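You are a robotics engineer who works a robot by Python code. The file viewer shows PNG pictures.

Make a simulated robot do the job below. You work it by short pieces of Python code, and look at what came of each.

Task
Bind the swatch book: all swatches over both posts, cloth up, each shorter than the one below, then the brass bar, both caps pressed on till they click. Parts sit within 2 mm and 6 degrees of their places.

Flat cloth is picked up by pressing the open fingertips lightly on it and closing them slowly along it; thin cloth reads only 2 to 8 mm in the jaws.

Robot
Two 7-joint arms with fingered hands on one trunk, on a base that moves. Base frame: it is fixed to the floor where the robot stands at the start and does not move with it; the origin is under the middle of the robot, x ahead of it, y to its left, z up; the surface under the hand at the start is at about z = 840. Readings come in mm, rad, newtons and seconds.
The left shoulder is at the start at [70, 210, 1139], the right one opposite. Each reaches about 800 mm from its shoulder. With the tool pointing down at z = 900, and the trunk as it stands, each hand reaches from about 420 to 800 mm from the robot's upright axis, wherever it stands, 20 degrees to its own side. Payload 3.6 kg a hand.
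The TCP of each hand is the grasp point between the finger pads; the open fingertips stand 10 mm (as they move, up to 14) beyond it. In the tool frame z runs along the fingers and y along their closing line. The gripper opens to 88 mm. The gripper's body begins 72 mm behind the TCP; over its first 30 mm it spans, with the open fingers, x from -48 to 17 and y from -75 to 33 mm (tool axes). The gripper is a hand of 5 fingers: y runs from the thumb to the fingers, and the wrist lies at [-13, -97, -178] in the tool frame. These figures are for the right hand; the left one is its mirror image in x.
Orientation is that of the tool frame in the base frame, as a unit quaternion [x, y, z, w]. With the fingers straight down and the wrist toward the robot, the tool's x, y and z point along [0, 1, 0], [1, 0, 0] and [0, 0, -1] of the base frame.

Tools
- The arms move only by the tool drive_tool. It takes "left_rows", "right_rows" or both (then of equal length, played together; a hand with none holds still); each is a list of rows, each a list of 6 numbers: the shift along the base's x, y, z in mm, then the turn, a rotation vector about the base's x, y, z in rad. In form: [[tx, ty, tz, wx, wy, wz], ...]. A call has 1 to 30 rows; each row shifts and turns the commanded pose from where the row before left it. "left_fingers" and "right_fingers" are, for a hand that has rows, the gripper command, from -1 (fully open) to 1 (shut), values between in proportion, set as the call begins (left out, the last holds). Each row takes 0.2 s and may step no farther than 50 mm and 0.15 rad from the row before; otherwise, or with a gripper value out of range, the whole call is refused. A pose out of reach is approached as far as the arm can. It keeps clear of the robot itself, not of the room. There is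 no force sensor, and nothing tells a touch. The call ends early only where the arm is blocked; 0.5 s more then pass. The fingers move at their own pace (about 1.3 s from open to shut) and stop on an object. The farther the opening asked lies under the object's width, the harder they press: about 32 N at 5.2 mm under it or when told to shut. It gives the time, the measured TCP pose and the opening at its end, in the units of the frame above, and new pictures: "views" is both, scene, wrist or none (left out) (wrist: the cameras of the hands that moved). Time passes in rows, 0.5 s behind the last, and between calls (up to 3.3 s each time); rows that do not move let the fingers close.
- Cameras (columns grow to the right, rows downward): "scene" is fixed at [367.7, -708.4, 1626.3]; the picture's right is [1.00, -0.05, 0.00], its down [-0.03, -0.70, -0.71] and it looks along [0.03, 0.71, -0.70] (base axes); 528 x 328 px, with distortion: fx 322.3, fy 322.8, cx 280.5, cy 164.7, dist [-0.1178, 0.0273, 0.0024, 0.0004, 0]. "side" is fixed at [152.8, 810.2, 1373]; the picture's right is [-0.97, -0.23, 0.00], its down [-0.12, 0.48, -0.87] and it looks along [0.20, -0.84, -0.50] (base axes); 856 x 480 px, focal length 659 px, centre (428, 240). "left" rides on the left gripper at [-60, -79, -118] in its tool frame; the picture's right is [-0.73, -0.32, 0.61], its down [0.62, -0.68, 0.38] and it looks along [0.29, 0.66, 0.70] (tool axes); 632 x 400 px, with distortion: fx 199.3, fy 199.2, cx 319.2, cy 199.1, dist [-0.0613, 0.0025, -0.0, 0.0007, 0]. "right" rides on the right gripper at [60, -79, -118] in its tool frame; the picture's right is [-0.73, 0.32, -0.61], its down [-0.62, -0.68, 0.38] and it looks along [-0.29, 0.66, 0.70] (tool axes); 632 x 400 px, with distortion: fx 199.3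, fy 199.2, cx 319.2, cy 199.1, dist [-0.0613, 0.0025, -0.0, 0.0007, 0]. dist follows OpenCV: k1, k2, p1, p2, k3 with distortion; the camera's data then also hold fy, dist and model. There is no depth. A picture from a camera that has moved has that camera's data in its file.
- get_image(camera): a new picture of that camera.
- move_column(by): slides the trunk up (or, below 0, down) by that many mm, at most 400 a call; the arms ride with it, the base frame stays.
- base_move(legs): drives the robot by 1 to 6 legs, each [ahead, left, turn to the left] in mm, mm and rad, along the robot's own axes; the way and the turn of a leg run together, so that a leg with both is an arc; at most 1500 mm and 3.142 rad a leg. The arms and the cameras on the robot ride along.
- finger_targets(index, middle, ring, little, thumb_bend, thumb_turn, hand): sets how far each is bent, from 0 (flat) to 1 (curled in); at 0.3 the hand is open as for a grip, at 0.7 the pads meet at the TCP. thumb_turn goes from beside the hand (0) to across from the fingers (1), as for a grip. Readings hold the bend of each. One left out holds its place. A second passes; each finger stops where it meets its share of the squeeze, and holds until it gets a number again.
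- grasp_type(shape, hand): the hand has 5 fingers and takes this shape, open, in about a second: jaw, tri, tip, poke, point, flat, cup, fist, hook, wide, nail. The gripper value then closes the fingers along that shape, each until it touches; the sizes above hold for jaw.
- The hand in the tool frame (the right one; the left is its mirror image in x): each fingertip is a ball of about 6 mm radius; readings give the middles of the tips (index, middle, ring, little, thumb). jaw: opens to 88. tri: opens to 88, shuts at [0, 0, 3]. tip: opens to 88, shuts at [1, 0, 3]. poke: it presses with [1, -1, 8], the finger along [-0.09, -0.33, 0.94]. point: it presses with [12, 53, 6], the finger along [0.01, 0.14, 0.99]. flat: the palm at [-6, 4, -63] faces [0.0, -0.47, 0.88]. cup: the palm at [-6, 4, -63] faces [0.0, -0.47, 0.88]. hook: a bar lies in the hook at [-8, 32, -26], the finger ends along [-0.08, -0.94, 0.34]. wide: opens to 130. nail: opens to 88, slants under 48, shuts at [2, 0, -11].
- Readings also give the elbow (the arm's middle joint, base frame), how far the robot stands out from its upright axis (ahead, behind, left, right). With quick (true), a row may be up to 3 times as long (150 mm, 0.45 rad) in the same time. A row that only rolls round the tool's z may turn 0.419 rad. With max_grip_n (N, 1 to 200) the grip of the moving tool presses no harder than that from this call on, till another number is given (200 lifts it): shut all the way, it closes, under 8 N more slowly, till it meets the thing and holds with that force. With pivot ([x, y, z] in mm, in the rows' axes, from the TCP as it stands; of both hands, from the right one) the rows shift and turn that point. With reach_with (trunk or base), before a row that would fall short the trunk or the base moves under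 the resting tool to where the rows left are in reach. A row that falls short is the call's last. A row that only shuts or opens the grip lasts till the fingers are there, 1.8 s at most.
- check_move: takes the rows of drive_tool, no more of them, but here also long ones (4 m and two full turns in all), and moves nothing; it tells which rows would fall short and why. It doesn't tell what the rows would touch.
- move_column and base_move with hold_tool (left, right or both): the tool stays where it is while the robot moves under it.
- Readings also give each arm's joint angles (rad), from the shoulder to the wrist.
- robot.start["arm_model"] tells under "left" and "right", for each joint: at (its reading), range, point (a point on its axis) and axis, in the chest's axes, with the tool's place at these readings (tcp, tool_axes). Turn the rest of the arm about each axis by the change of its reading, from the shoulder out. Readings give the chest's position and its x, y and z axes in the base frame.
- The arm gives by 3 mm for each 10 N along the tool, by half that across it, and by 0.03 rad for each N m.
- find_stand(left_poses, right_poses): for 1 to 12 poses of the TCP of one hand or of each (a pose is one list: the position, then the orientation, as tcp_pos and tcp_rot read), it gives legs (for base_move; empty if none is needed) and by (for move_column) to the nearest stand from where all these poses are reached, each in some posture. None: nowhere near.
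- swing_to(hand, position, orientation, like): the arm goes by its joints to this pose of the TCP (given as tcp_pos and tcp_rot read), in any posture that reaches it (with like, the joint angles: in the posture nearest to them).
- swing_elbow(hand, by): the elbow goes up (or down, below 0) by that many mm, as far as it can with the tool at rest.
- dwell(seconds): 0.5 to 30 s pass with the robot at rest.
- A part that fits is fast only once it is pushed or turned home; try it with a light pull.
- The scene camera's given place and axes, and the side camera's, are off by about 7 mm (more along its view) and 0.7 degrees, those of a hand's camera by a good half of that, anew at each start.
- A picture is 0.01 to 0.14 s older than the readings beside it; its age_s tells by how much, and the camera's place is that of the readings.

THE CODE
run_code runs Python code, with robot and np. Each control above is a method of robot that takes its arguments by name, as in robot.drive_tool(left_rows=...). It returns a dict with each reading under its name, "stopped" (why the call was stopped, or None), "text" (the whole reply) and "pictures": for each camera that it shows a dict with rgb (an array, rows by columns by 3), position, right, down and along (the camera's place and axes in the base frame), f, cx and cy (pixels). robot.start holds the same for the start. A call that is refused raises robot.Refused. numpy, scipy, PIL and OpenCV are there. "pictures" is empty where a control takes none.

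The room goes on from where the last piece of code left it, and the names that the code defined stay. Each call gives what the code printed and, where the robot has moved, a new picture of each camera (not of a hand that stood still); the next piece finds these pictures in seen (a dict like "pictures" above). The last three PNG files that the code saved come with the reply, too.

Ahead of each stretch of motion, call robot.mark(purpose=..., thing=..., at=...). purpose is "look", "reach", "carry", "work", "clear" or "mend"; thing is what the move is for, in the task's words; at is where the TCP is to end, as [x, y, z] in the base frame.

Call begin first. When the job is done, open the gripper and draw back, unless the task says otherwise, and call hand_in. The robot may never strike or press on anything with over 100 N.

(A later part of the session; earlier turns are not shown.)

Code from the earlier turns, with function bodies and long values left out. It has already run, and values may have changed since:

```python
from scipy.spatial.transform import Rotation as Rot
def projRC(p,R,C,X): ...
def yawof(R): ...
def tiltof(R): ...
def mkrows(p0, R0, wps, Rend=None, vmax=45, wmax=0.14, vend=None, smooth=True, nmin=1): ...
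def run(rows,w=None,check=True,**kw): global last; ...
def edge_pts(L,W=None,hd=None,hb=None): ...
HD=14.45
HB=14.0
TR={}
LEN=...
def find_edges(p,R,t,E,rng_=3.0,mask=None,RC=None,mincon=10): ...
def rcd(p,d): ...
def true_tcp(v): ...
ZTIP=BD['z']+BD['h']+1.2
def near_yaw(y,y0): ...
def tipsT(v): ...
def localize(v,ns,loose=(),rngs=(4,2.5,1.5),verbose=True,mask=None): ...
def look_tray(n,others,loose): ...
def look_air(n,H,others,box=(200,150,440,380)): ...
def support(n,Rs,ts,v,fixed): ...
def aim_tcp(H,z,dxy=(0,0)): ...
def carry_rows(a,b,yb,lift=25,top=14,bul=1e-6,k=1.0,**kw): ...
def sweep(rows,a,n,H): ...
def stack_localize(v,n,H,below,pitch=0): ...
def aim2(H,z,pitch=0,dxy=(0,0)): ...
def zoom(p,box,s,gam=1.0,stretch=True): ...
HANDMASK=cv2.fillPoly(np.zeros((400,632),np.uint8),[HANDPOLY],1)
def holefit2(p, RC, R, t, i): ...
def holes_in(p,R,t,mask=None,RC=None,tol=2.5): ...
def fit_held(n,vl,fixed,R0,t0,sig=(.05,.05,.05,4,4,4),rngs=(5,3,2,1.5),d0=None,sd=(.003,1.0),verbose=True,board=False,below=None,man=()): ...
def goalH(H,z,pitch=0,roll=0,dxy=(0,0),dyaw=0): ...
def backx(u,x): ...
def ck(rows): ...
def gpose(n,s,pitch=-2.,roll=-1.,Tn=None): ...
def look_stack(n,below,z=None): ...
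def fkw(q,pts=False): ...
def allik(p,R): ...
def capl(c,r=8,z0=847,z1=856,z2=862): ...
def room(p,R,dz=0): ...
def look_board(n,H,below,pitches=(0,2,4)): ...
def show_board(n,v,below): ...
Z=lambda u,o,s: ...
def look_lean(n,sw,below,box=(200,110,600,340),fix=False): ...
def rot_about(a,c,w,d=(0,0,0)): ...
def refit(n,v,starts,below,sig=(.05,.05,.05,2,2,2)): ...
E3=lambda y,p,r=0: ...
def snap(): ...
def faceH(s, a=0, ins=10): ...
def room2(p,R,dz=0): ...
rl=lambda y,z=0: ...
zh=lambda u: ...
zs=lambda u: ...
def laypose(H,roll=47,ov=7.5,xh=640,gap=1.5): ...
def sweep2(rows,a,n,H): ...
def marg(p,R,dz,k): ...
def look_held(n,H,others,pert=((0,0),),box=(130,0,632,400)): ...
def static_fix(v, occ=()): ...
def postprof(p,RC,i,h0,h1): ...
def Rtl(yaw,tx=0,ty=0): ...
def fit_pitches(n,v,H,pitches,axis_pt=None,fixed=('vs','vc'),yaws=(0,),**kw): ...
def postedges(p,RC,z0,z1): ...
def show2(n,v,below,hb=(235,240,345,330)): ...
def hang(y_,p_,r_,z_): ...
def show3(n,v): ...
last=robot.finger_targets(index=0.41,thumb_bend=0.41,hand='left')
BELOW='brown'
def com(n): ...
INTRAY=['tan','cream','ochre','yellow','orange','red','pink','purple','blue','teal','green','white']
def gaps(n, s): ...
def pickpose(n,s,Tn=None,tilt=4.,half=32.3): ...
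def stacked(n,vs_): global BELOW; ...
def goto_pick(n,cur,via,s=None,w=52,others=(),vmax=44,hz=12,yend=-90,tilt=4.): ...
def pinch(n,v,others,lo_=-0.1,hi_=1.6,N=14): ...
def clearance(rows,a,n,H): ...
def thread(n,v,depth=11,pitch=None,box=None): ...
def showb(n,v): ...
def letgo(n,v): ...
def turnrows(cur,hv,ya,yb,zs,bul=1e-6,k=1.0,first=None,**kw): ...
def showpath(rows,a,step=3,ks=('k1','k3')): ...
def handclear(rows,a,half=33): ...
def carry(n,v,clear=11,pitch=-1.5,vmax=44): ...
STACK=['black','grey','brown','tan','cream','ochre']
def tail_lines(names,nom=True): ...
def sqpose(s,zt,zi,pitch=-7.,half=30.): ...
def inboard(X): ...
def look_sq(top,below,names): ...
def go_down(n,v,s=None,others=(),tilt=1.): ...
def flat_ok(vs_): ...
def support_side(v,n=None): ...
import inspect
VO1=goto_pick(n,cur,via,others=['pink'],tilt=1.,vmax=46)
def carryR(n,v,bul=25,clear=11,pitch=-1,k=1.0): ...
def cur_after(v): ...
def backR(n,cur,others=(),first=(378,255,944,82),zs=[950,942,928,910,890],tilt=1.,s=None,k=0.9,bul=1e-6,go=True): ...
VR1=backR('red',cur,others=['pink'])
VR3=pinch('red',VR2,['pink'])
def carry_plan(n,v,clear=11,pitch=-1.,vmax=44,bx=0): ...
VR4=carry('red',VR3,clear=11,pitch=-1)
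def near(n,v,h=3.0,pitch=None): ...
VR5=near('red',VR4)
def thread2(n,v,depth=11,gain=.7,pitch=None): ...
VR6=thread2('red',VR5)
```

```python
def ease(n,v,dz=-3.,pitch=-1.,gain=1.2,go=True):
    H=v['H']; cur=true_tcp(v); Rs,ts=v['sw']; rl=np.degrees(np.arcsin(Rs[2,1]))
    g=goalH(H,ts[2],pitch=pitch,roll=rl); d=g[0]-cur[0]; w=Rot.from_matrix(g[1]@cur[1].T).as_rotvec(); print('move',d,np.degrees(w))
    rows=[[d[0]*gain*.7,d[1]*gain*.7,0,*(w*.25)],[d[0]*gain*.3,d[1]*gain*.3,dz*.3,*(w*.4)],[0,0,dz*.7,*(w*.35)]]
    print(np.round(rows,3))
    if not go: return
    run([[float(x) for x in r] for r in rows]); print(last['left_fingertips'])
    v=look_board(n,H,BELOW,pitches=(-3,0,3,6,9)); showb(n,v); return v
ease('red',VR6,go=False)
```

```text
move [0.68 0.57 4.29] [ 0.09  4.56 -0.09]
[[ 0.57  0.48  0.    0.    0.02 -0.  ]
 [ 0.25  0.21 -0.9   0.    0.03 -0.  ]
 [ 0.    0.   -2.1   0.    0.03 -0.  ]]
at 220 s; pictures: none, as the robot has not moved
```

```python
VR7=ease('red',VR6,dz=-2.)
```

```text
move [0.68 0.57 4.29] [ 0.09  4.56 -0.09]
[[ 0.57  0.48  0.    0.    0.02 -0.  ]
 [ 0.25  0.21 -0.6   0.    0.03 -0.  ]
 [ 0.    0.   -1.4   0.    0.03 -0.  ]]
t 221.5 None [380.3 298.1 927.8] yaw -91.03 tilt [-1.9   5.75] w 41.2 q [ 0.69  1.8  -1.54  1.3   2.68 -1.29 -2.23] el [ 207.  295. 1282.] chest 1248.8
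[[-1.1, 26.9, 2.9], [7.0, -2.1, -49.2], [21.6, -3.2, -54.7], [30.8, -4.3, -60.6], [-0.2, -28.1, 1.6]]
red score 144 (start 0) t [432.91 294.76 923.08] yaw -1.59 head up -3.91 roll 0.26 d [-0.12  0.03  0.08] [ 0.57 -2.75  1.88]
   tcp in swatch frame [-53.46  -0.81   0.85] pitch in hand -1.60 tips [[-54.4, -27.8, -0.9], [-45.1, 3.3, 49.7], [-30.4, 4.7, 54.8], [-21.0, 6.1, 60.4], [-53.9, 27.2, -1.9]]
   off aim [-0.74 -0.13] height of underside over tips -14.8 yaw err -0.36
at 221 s; pictures: scene, left, side, a.png
```

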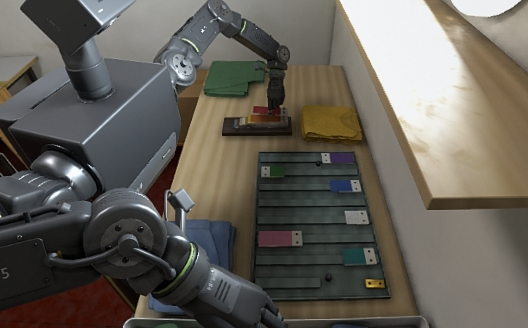

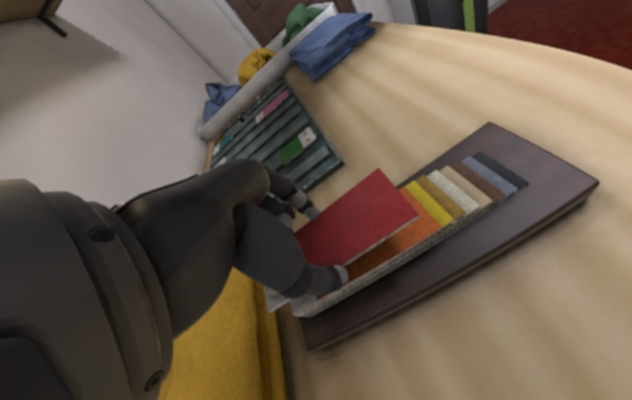

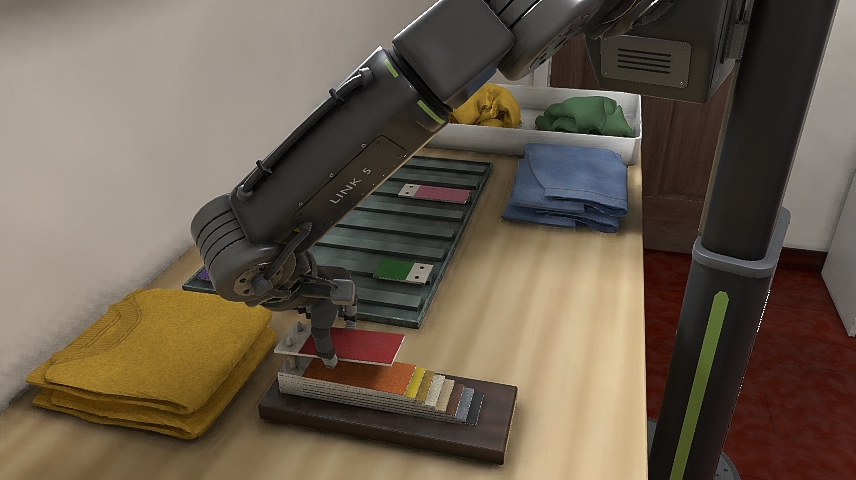

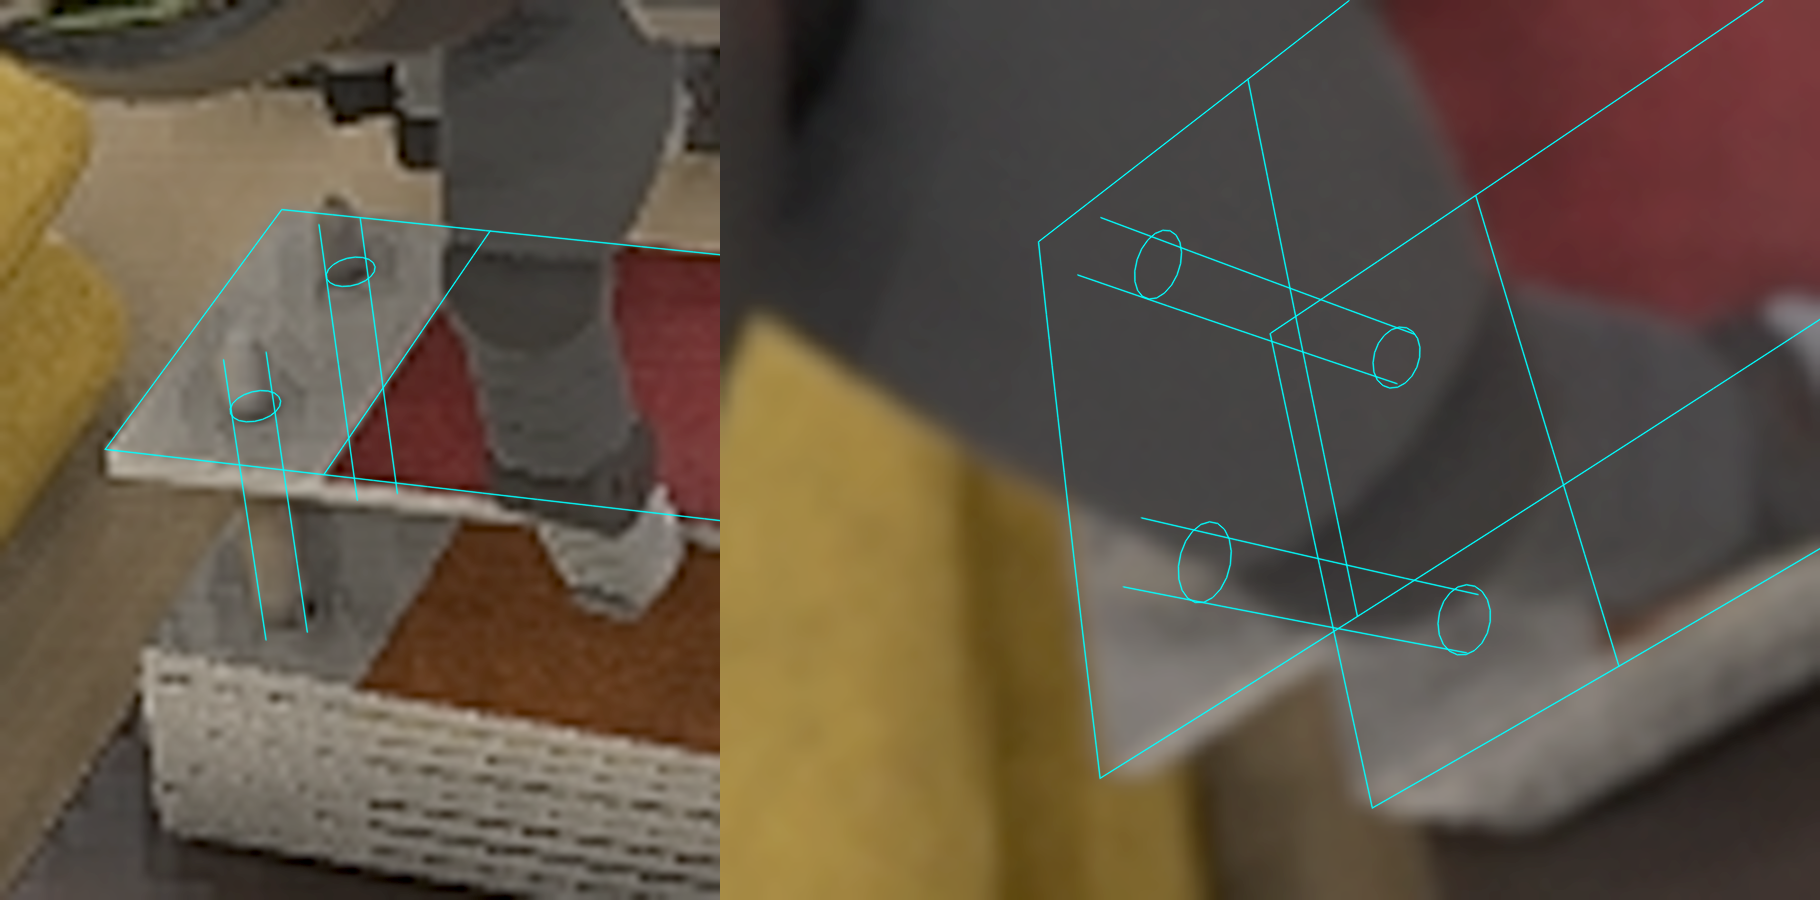

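```python
vs_=letgo('red',VR7)
```

```text
t 222.9 None [380.3 297.9 927.8] yaw -91.03 tilt [-1.9   5.75] w 54.8 q [ 0.69  1.8  -1.54  1.3   2.68 -1.29 -2.23] el [ 207.  295. 1282.] chest 1248.8
red t [434.57 293.52 891.41] yaw -0.28 head up -0.00 roll 0.02 sd [0.16 0.16 0.32 0.2  0.37 0.25] n [(128, 0)] med 0.22
at 223 s; pictures: scene, left, side, a.png
```

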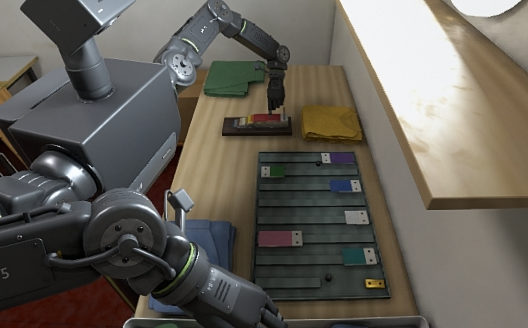

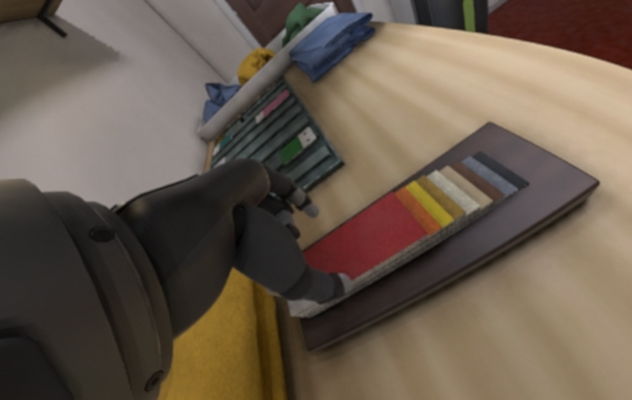

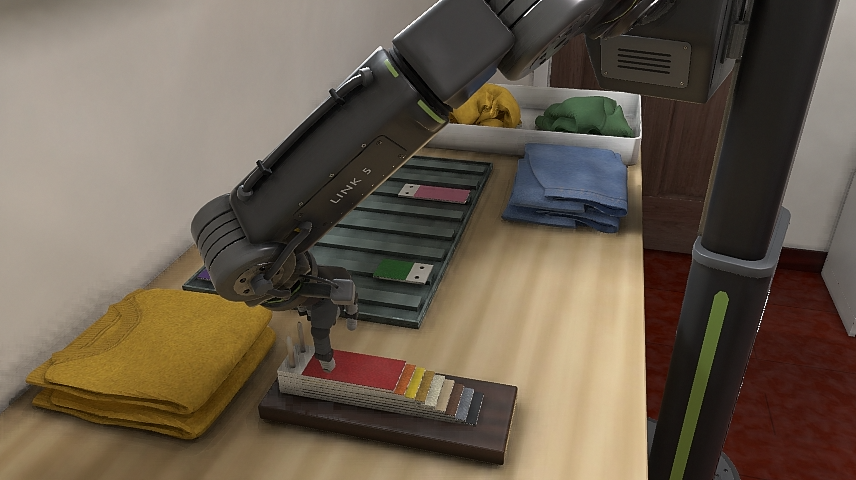

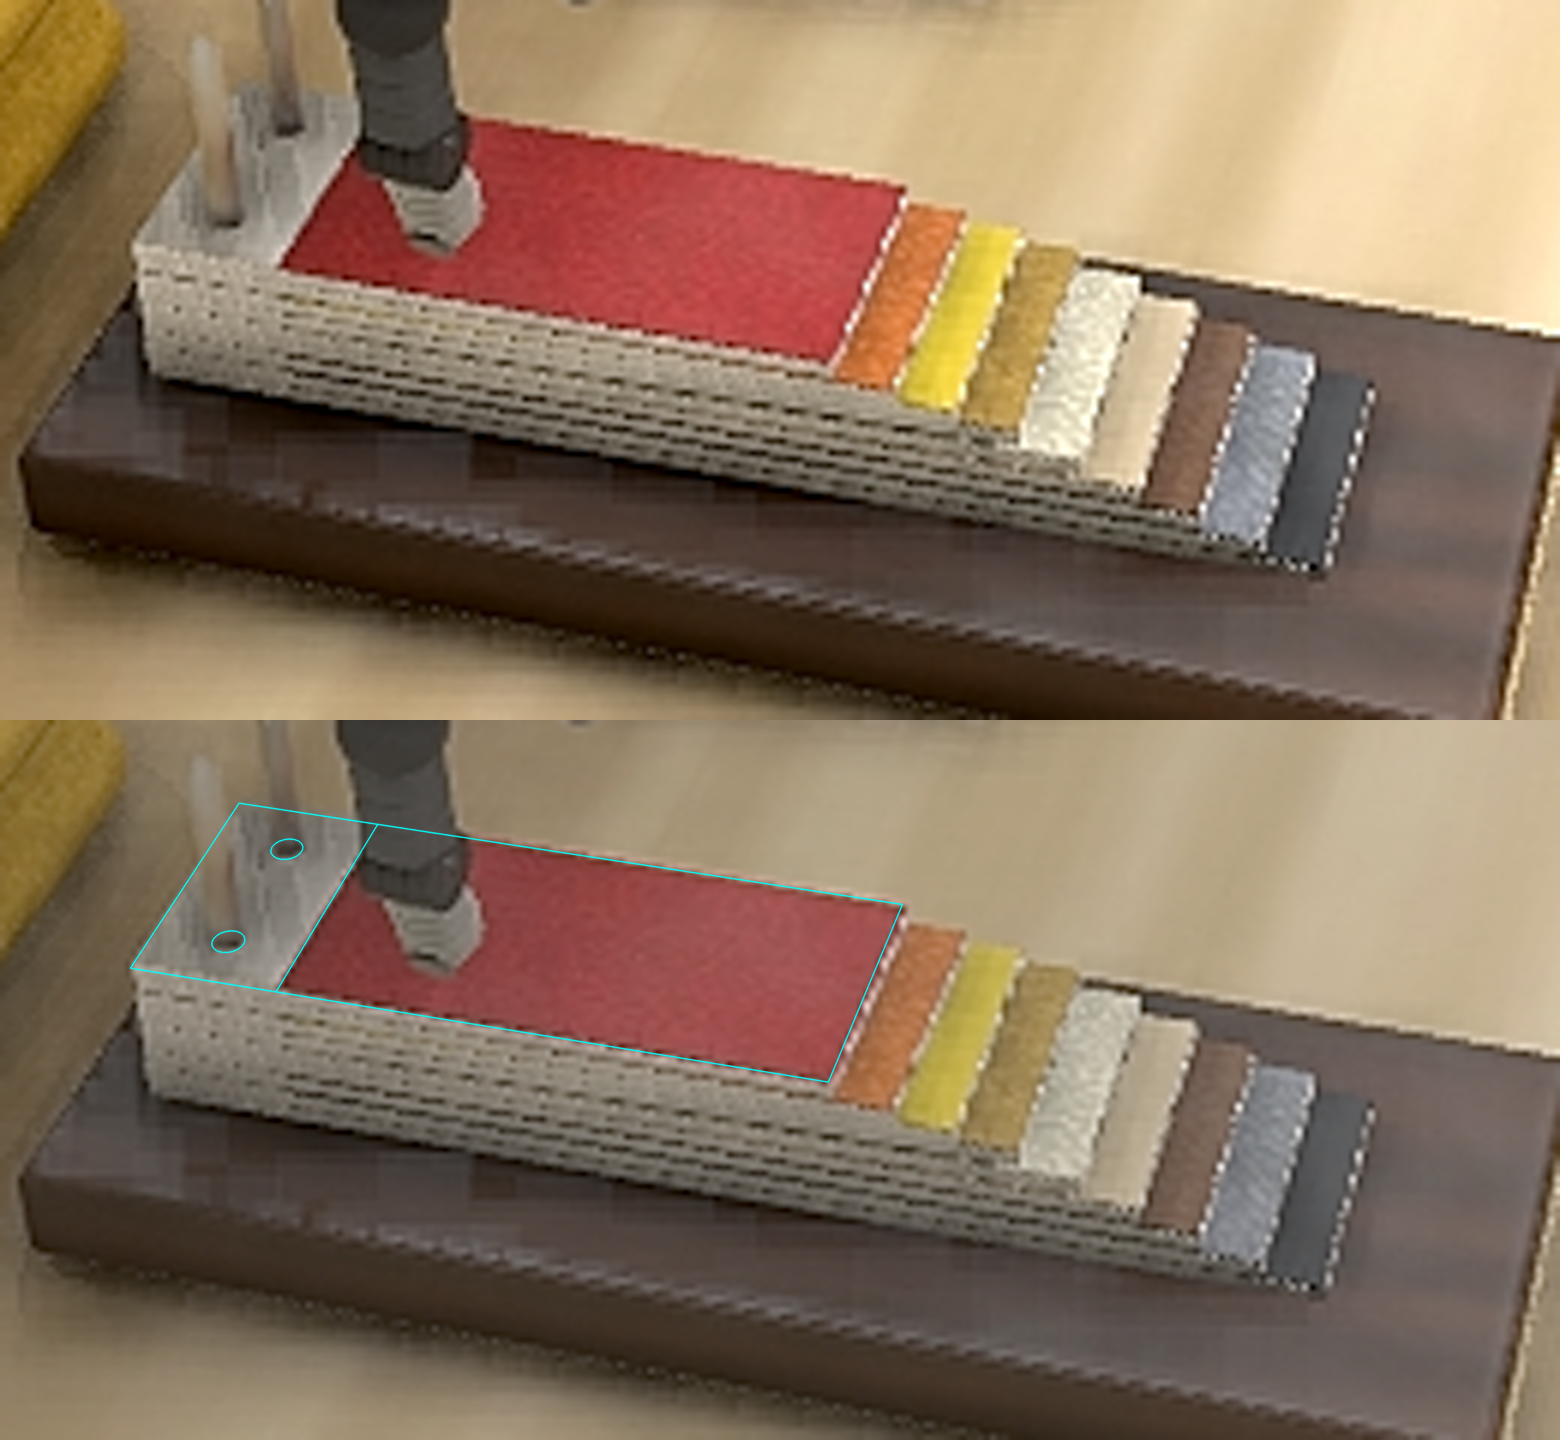

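```python
stacked('red',vs_); STACK.append('red')
cur=cur_after(VR7); n='pink'; CURN=n; s=com(n)+2; print(gaps(n,s))
g=pickpose(n,s,tilt=0.); hv=g[0]+[0,0,12]
via=[(378,235,928,-91),(425,0,918,-91.3),(412,-165,892,-91.5)]
rows=mkrows(cur[0],cur[1],via+[(*hv,near_yaw(yawof(g[1]),-90))],Rend=g[1],vmax=46); hc=handclear(rows,cur); print(len(rows),hc,ck(rows+[[0,0,-12,0,0,0]]))
assert hc[0]>8
VP1=goto_pick(n,cur,via,others=[],tilt=0.,vmax=46)
```

```text
[30.0, 30.0]
14 (23.5, array([380., 289., 929.])) OK
14 rows
t 226.2 None [ 393.1 -216.5  870.4] yaw -91.83 tilt [-0.57  0.12] w 52.6 q [ 0.72  0.92 -1.27  2.07  1.09 -0.81 -0.24] el [ 341.  164. 1099.] chest 1250.3
d [-0.01 -0.    0.  ] [-0.   -0.12  0.51] sd [1.37 1.36 1.22] true tcp [ 392.4  -215.86  870.49] {'pink': (26, 0, [0.0, 0.5, -0.3])}
tcp in swatch frame [-51.12   1.37  11.76] tips [[-51.1, -29.3, 8.1], [-44.0, 5.4, 50.9], [-30.9, 7.3, 57.7], [-21.7, 8.7, 63.2], [-51.4, 34.4, 8.3]]
at 226 s; pictures: scene, left, side, a.png
```

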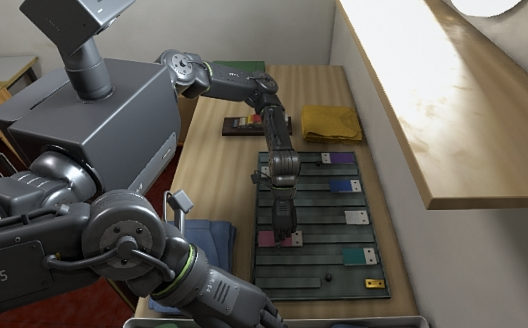

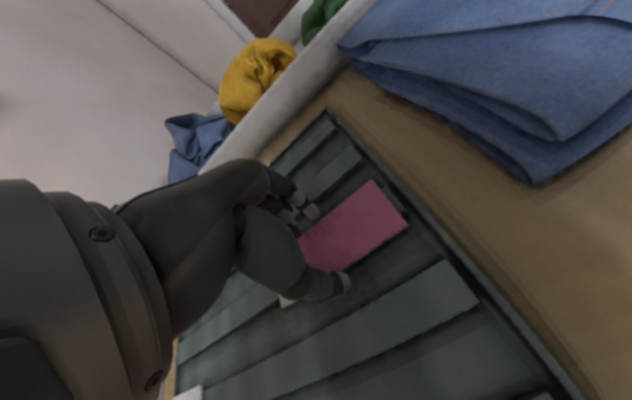

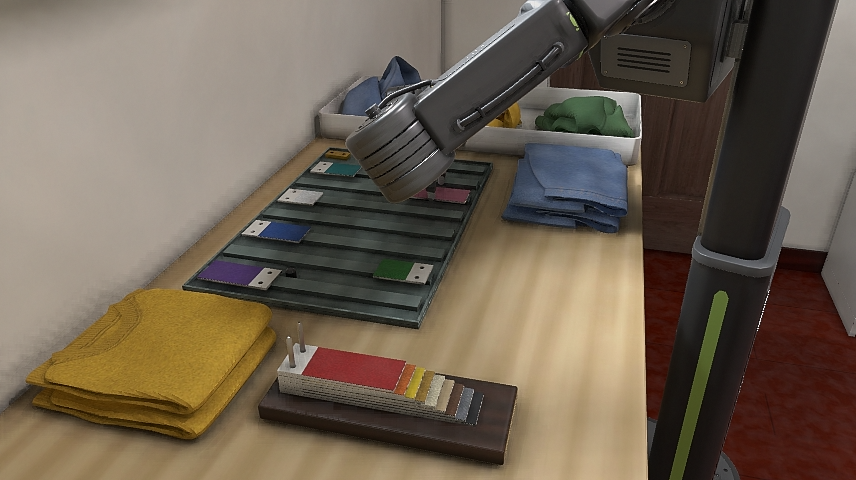

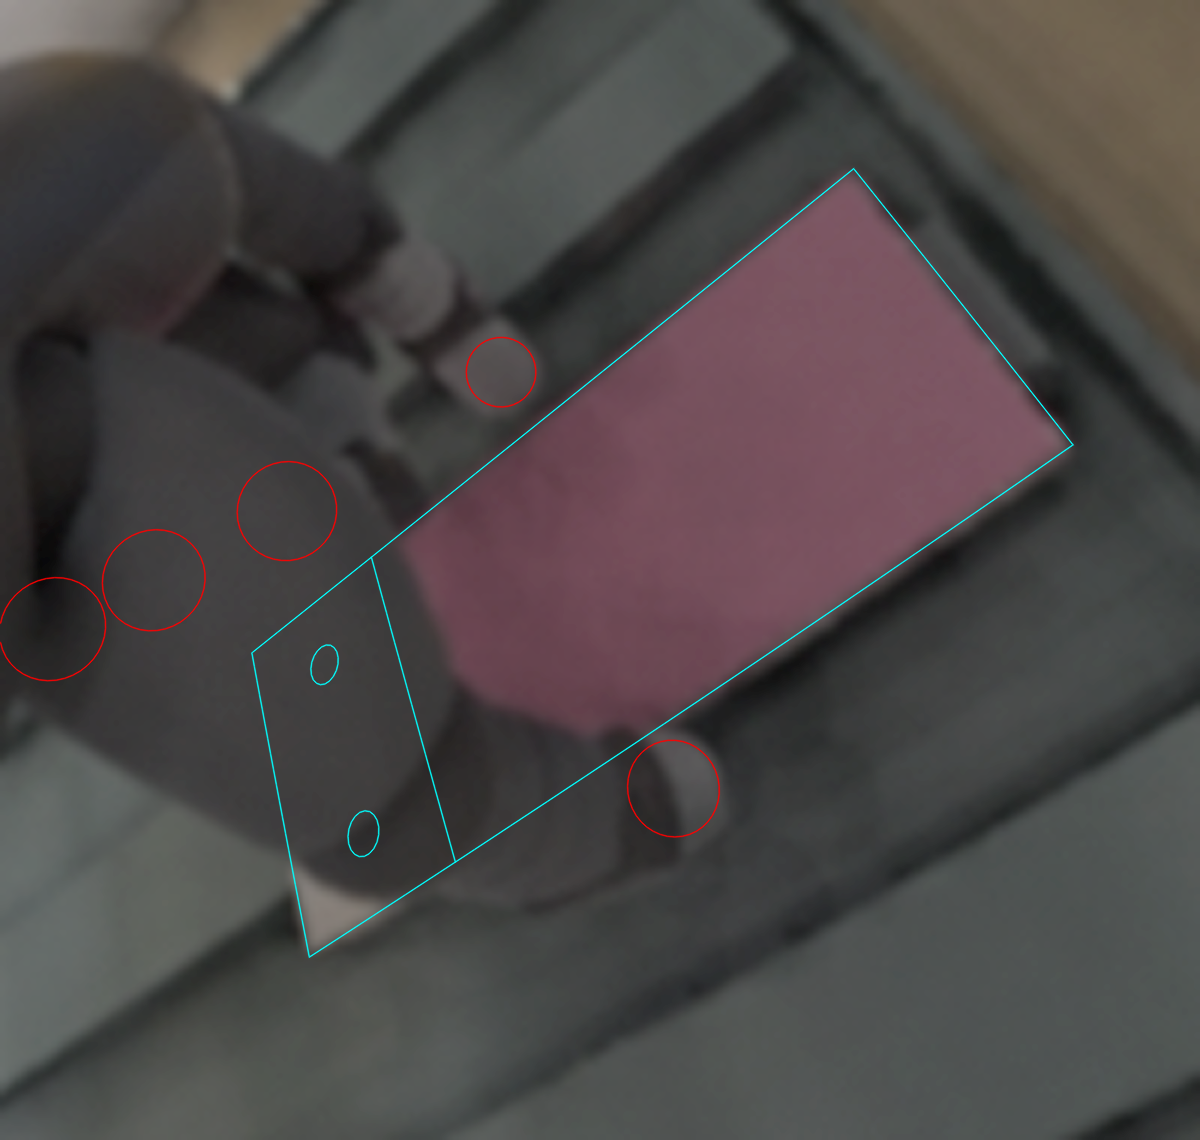

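```python
v=VP1; R,t=v['sw']; E=edge_pts(LEN['pink']); uv,nn,con,near_=find_edges(v,R,t,E,2.5,HANDMASK,rcd(v,v['d']),5)
e=((projRC(v,*rcd(v,v['d']),np.c_[E[:,:2],np.zeros(len(E))]@R.T+t)-uv)*nn).sum(1)
for k in range(7):
    m=E[:,4]==k; print(k,m.sum(),near_[m].mean(),e[m].round(1).tolist(),con[m].round().tolist())
```

```text
0 29 1.0 [-1.0, -1.1, -0.9, -1.1, -1.3, 0.6, 0.6, -1.2, -0.8, -1.1, -1.5, -1.5, -1.6, 0.3, 0.1, -0.7, nan, nan, nan, nan, nan, nan, nan, nan, nan, nan, nan, nan, nan] [22.0, 27.0, 25.0, 27.0, 24.0, 23.0, 21.0, 25.0, 26.0, 28.0, 29.0, 28.0, 26.0, 16.0, 23.0, 22.0, 0.0, 0.0, 0.0, 0.0, 0.0, 0.0, 0.0, 0.0, 0.0, 0.0, 0.0, 0.0, 0.0]
1 29 0.0 [-0.1, -0.1, 0.0, -0.1, 0.1, -0.1, 0.0, 0.0, -0.0, 0.1, -0.0, -0.0, -0.0, -0.0, 0.1, 0.0, 0.1, -0.1, 0.1, 0.4, 0.2, 0.2, nan, nan, nan, nan, nan, nan, nan] [25.0, 26.0, 24.0, 24.0, 22.0, 23.0, 22.0, 23.0, 23.0, 25.0, 23.0, 24.0, 24.0, 21.0, 20.0, 21.0, 22.0, 19.0, 16.0, 14.0, 13.0, 11.0, 0.0, 0.0, 0.0, 0.0, 0.0, 0.0, 0.0]
2 21 0.0 [nan, nan, nan, nan, nan, nan, nan, nan, nan, nan, nan, nan, nan, nan, nan, nan, nan, nan, nan, nan, -0.0] [0.0, 0.0, 0.0, 0.0, 0.0, 0.0, 0.0, 0.0, 0.0, 0.0, 0.0, 0.0, 0.0, 0.0, 0.0, 0.0, 0.0, 0.0, 0.0, 0.0, 46.0]
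3 21 1.0 [nan, nan, nan, nan, nan, nan, nan, nan, nan, nan, nan, nan, nan, nan, nan, nan, nan, nan, nan, nan, nan] [0.0, 0.0, 0.0, 0.0, 0.0, 0.0, 0.0, 0.0, 0.0, 0.0, 0.0, 0.0, 0.0, 0.0, 0.0, 0.0, 0.0, 0.0, 0.0, 0.0, 0.0]
4 21 1.0 [0.4, 0.5, 0.7, 0.7, 0.6, 0.5, 0.7, 0.7, 0.7, 0.9, 1.0, 0.9, 0.9, 1.2, 0.9, 0.6, 1.1, 0.8, 0.6, 0.9, 0.6] [27.0, 28.0, 29.0, 31.0, 31.0, 27.0, 21.0, 20.0, 20.0, 21.0, 22.0, 21.0, 23.0, 24.0, 22.0, 23.0, 25.0, 28.0, 32.0, 35.0, 37.0]
5 11 1.0 [nan, nan, nan, nan, nan, nan, nan, nan, nan, nan, 0.3] [0.0, 0.0, 0.0, 0.0, 0.0, 0.0, 0.0, 0.0, 0.0, 0.0, 35.0]
6 11 0.0 [nan, nan, nan, nan, nan, nan, nan, nan, nan, nan, nan] [0.0, 0.0, 0.0, 0.0, 0.0, 0.0, 0.0, 0.0, 0.0, 0.0, 0.0]
at 226 s; pictures: none, as the robot has not moved
```

```python
src=inspect.getsource(localize)
src=src.replace("    tl=tcp_of(v)[0]; Rl,Cl=campose(v)\n","    tl=tcp_of(v)[0]; Rl,Cl=campose(v); x0=x.copy(); x0[3:6]=np.array(v['r']['left_tcp_pos'])+[-.5,0,1.4]-tl; x0[3:5]*=.6; sg[5]=.6; x=x0.copy()\n").replace("np.r_[x/sg,","np.r_[(x-x0)/sg,")
localize_old=localize
open('/tmp/loc2.py','w').write(src)
exec(compile(src,'/tmp/loc2.py','exec'),globals())
VP1=look_tray('pink',[],('pink',))
```

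```text
d [-0.  0.  0.] [-0.17 -0.33  1.78] sd [1.35 1.35 0.58] true tcp [ 392.23 -216.07  871.76] {'pink': (26, 0, [1.1, -0.5, -0.1])}
tcp in swatch frame [-52.43   2.3   13.03] tips [[-52.5, -28.3, 9.4], [-45.3, 6.3, 52.2], [-32.2, 8.1, 59.0], [-23.0, 9.6, 64.5], [-52.6, 35.4, 9.5]]
at 226 s; pictures: a.png
```

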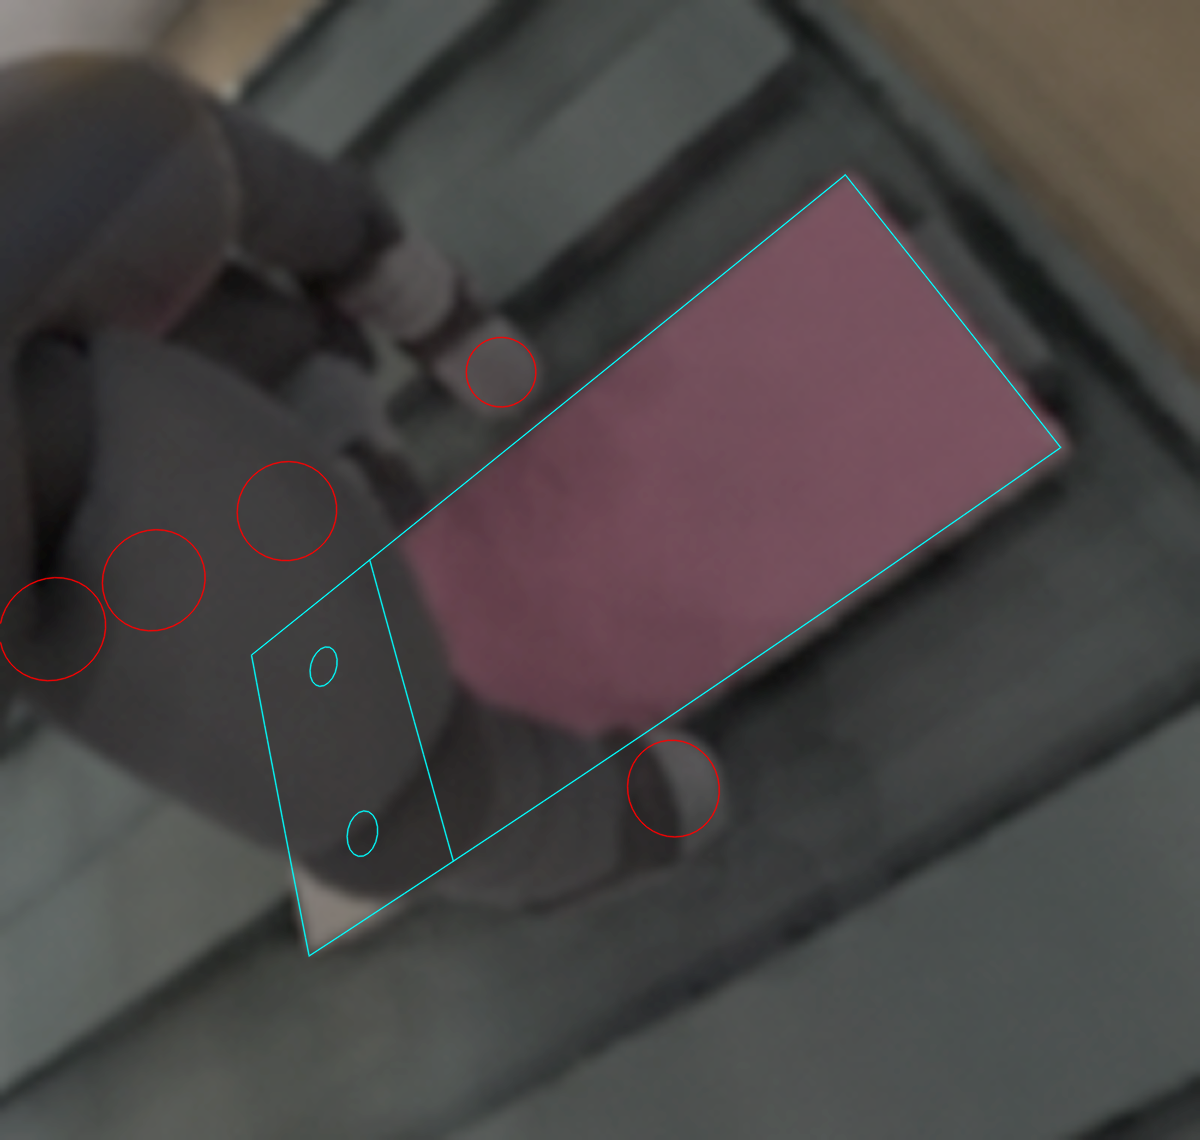

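```python
def chroma_view(v,n,R,t,RC,mask=None):
    L=LEN[n]; xs=np.linspace(-(L-HD)+5,-HB-5,8); P=np.array([[x,y,0] for x in xs for y in (-15,0,15)])@R.T+t
    u=projRC(v,*RC,P).round().astype(int); im=v['avg']; h,w=im.shape[:2]
    ok=(u[:,0]>0)&(u[:,0]<w)&(u[:,1]>0)&(u[:,1]<h); u=u[ok]
    if mask is not None: u=u[mask[u[:,1],u[:,0]]==0]
    if len(u)<3: return None
    c=np.median(im[u[:,1],u[:,0]],0); k=c-c.mean()
    if np.linalg.norm(k)<10: return None
    k/=np.linalg.norm(k); ch=(im@k).astype(np.float32)
    q=dict(v); q['avg']=np.repeat(ch[...,None],3,2); return q
src=open('/tmp/loc2.py').read()
old="            if n=='white': ok&=E[:,4]!=3\n            nr=near&(E[:,4]!=3); cl=np.isin(E[:,4],(0,1,4)); ok&=~(nr&cl)\n"
new=old+"""            q_=chroma_view(v,n,R,t,rc(x),mask) if n!='white' else None
            if q_ is not None:
                u2,_,c2,_=find_edges(q_,R,t,E,rg,mask,rc(x),10); m_=nr&cl&np.isfinite(u2[:,0]); uv[m_]=u2[m_]; con[m_]=np.maximum(c2[m_],14); ok|=m_; nr=nr&~m_
"""
assert old in src
open('/tmp/loc3.py','w').write(src.replace(old,new)); exec(compile(open('/tmp/loc3.py').read(),'/tmp/loc3.py','exec'),globals())
for vv,nn_ in ((VR1,'red'),(VO1,'orange')):
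    sv=TR[nn_]; TR[nn_]=vv['sw']; d0=vv['d'].copy(); print(true_tcp(vv)[0]); o=localize(vv,[nn_],loose=(nn_,)); print((true_tcp(vv)[0]-o[nn_][1])@o[nn_][0]); vv['d']=d0; TR[nn_]=sv
VP1=look_tray('pink',[],('pink',))
```

```text
[405.33 -85.31 873.32]
d [-0.06  0.05 -0.  ] [-0.64 -0.2   1.68] sd [1.34 1.34 0.31] true tcp [405.67 -85.35 873.51] {'red': (80, 0, [0.4, -0.3, 0.1])}
[-56.92  -1.32  14.79]
[ 411.   -347.73  873.02]
d [ 0.06  0.03 -0.  ] [-0.32  0.13  2.81] sd [1.34 1.34 0.25] true tcp [ 411.08 -347.76  873.09] {'orange': (104, 2, [0.1, -0.1, -0.0])}
[-59.07  -1.54  14.37]
d [-0.    0.02  0.  ] [-0.03 -0.34  1.58] sd [1.34 1.35 0.39] true tcp [ 392.37 -216.08  871.55] {'pink': (63, 0, [0.6, -0.5, -0.1])}
tcp in swatch frame [-51.77   2.18  12.83] tips [[-51.8, -28.5, 9.2], [-44.6, 6.2, 52.0], [-31.5, 8.0, 58.8], [-22.3, 9.5, 64.3], [-52.0, 35.3, 9.3]]
at 226 s; pictures: a.png
```

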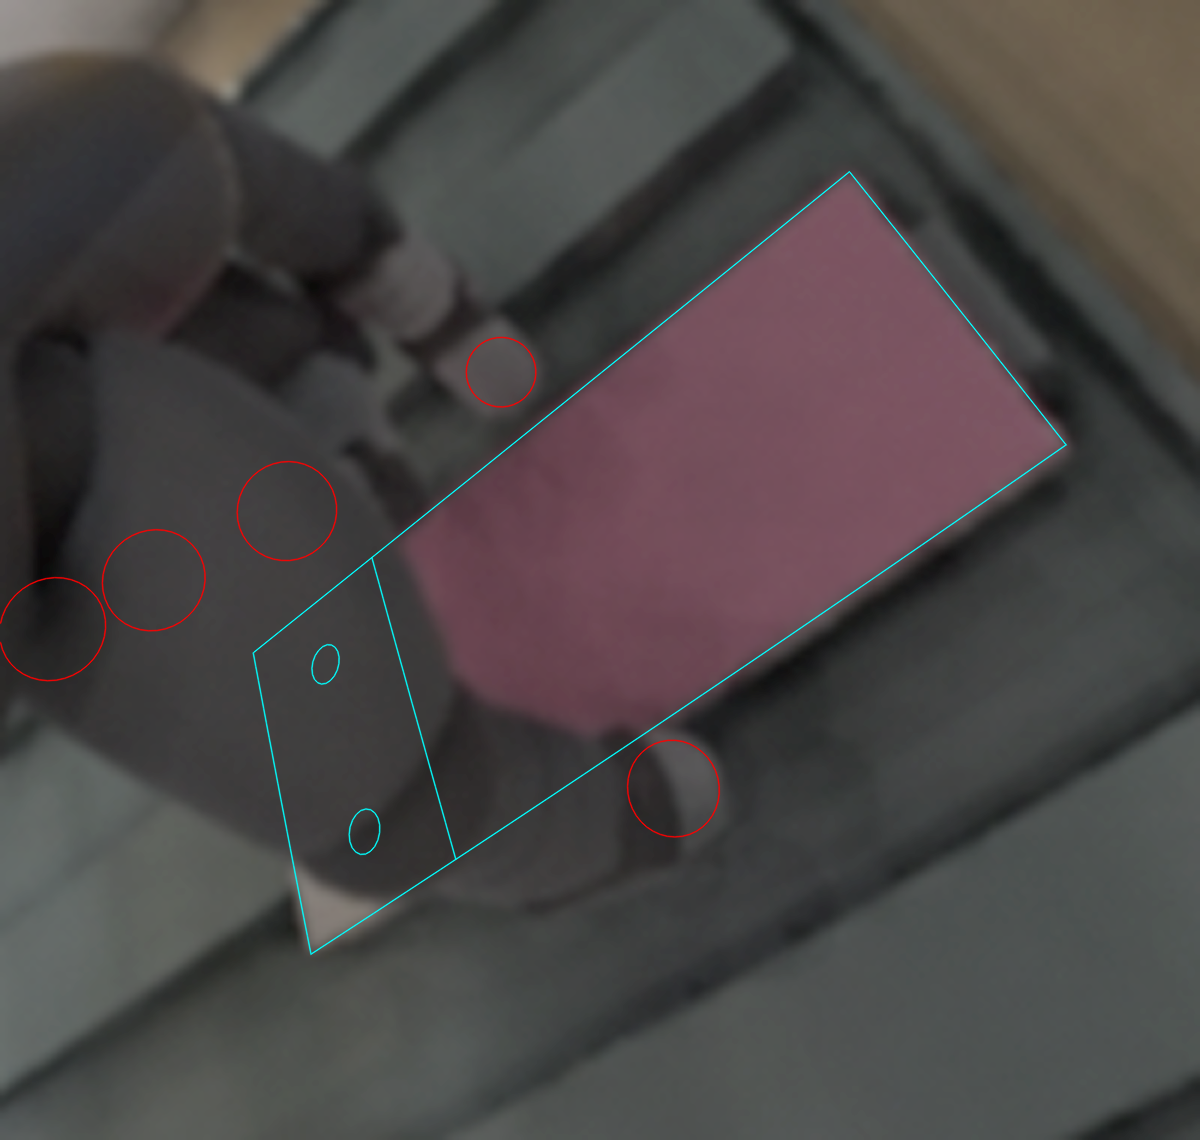

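```python
VP2=go_down('pink',VP1,s=com('pink')+1.5,others=[],tilt=0.)
```

```text
move [  4.    -2.31 -11.83]
t 227.5 None [ 398.  -218.9  858. ] yaw -91.72 tilt [-1.03  0.13] w 52.6 q [ 0.71  0.89 -1.28  2.02  1.1  -0.78 -0.27] el [ 342.  160. 1095.] chest 1250.3
d [-0.04  0.05 -0.  ] [0.2  0.9  1.68] sd [1.34 1.34 0.29] true tcp [ 397.24 -219.47  859.24] {'pink': (60, 0, [0.3, -0.1, 0.1])}
tcp in swatch frame [-47.1   -0.95   0.52] tips [[-47.2, -31.6, -2.8], [-40.0, 3.5, 39.6], [-26.9, 5.4, 46.4], [-17.7, 6.9, 51.9], [-47.3, 32.1, -3.3]]
at 228 s; pictures: scene, left, side, a.png
```

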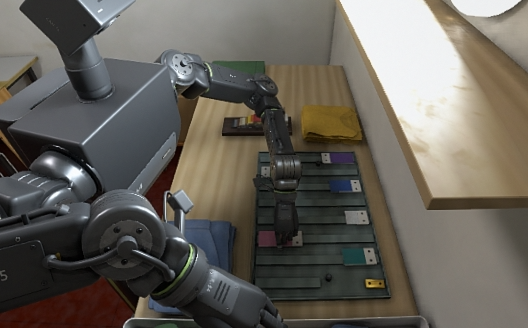

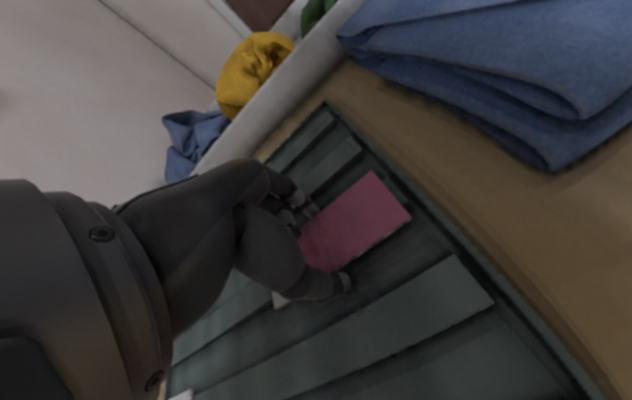

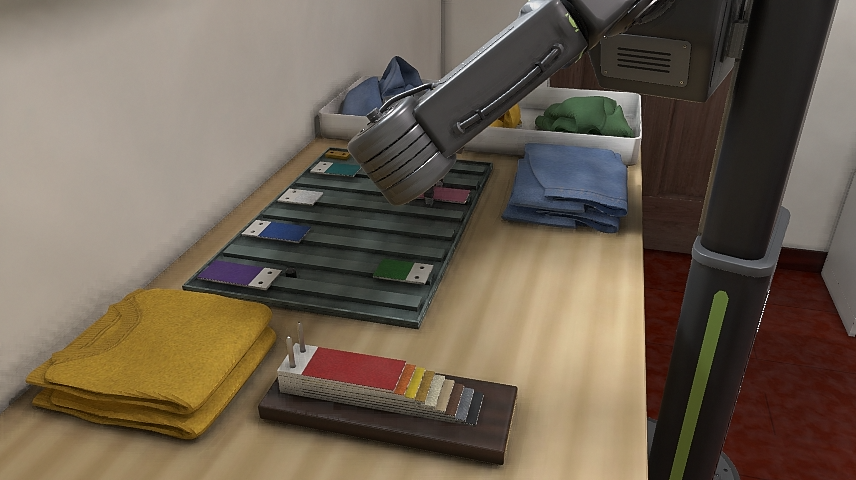

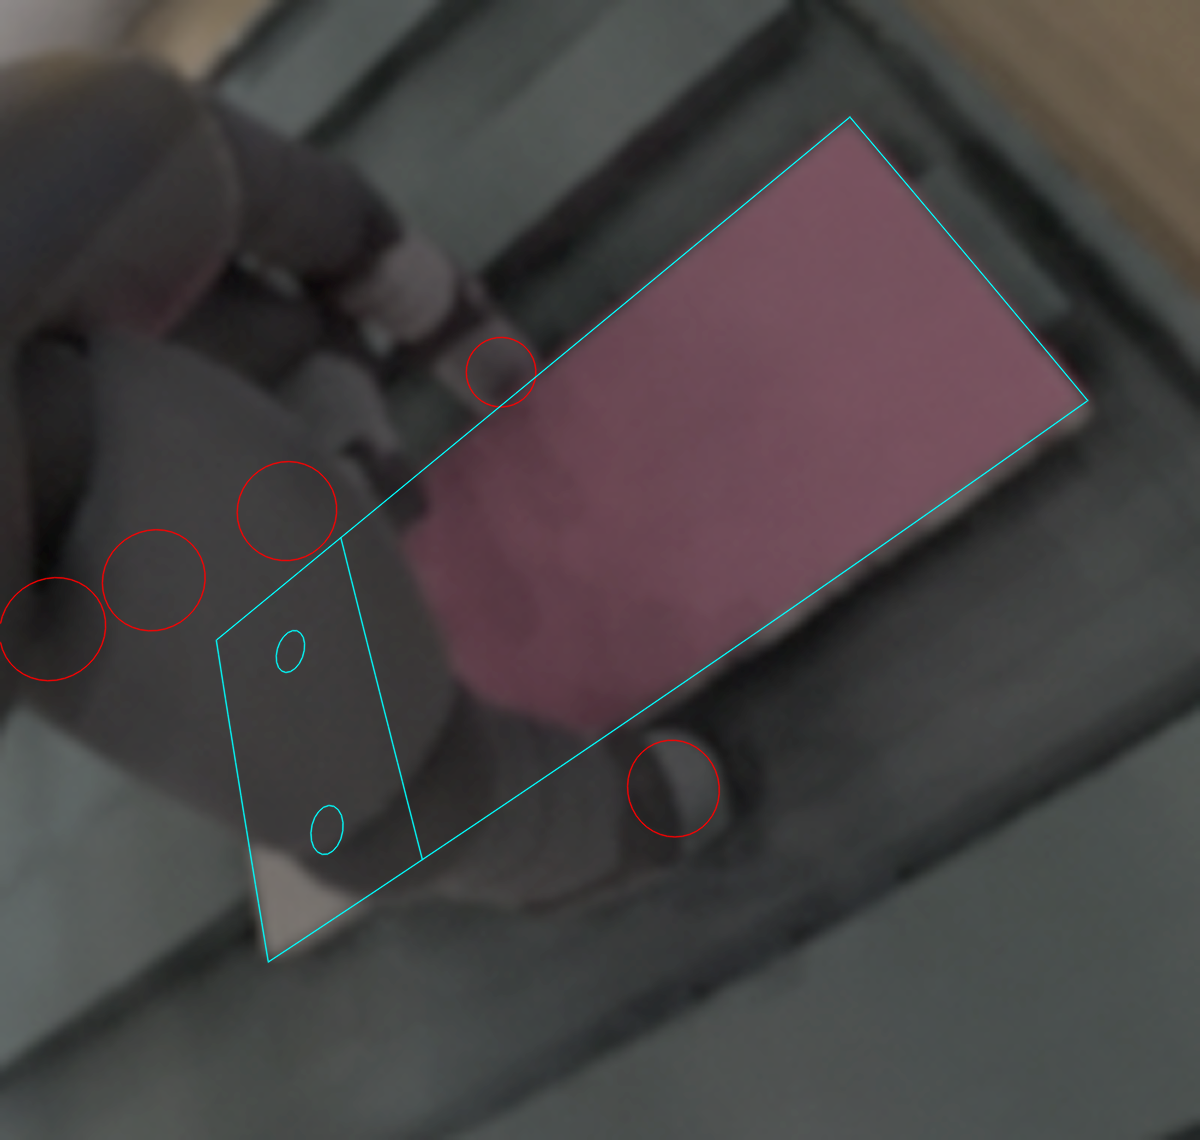

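```python
def carry2(n,v,clear=10,pitch=-1.,vmax=45,bx=0,dxy=(-2.2,0)):
    H=v['H']; cur=true_tcp(v); g=goalH(H,ZTIP+3+clear,pitch=pitch,dxy=dxy); a=cur[0]; b=g[0]; y0=near_yaw(yawof(cur[1]),-90); y1=near_yaw(yawof(g[1]),-90)
    L=np.linalg.norm(b[:2]-a[:2]); pt=lambda d,z:(*(a[:2]+(b[:2]-a[:2])*d/L+[bx*np.sin(np.pi*d/L),0]),z,y0+(y1-y0)*d/L)
    rows=mkrows(a,cur[1],[pt(1,a[2]+20),pt(min(70,L*.3),a[2]+62),pt(L-110,b[2]+4),pt(L-20,b[2]+3),(*b,y1)],Rend=g[1],vmax=vmax)
    cl=clearance(rows,cur,n,H); c=ck(rows+[[0,0,-30,0,0,0]]); print(b,'%.1f'%y1,np.degrees(tiltof(g[1])),len(rows),cl,c); assert cl[0]>7 and c=='OK'
    if n in INTRAY: INTRAY.remove(n)
    robot.mark(purpose='carry',thing=n+' swatch',at=[float(x) for x in b])
    run(rows); print(last['left_fingertips'])
    v=look_board(n,H,BELOW,pitches=(-9,-6,-3,0,3)); showb(n,v); return v
def grip_ok(v):
    Rs,ts=v['sw']; T=((tipsT(v)-ts)@Rs)[[0,4]]
    return 39.5<last['left_gripper_width']<43 and np.all(T[:,2]>-3.6) and np.all(T[:,2]<-.4) and abs(np.degrees(np.arcsin(Rs[2,1])))<2.5
VP3=pinch('pink',VP2,[])
assert grip_ok(VP3)
VP4=carry2('pink',VP3,bx=25)
```

```text
t 228.7 None [ 397.9 -219.4  857.6] yaw -91.72 tilt [-1.03  0.13] w 40.3 q [ 0.7   0.89 -1.28  2.02  1.09 -0.78 -0.27] el [ 342.  161. 1094.] chest 1250.3
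[[0.4, 27.3, 3.8], [7.2, -3.6, -44.9], [20.2, -6.0, -49.8], [29.6, -7.7, -56.0], [0.4, -26.5, 3.0]]
d [-0.06  0.09 -0.  ] [0.23 1.03 1.46] sd [1.34 1.34 0.28] true tcp [ 397.15 -219.83  858.61] {'pink': (61, 0, [0.2, -0.6, 0.3])}
tcp in swatch frame [-47.44  -0.48  -0.11] tips [[-47.3, -27.9, -3.4], [-40.2, 4.0, 44.7], [-27.1, 6.3, 49.5], [-17.7, 8.1, 55.7], [-46.8, 25.9, -3.6]]
pink t [ 444.9  -220.34  858.94] yaw -1.83 head up 0.03 roll -1.35 sd [0.41 0.17 0.26 0.19 0.4  0.22] n [(61, 0)] med 0.19
[[-47.4, -28.3, -4.2], [-47.3, 25.5, -3.2]]
Traceback (most recent call last):
  File "code219", line 15, in <module>
    assert grip_ok(VP3)
           ~~~~~~~^^^^^
AssertionError
at 229 s; pictures: scene, left, side, a.png
```

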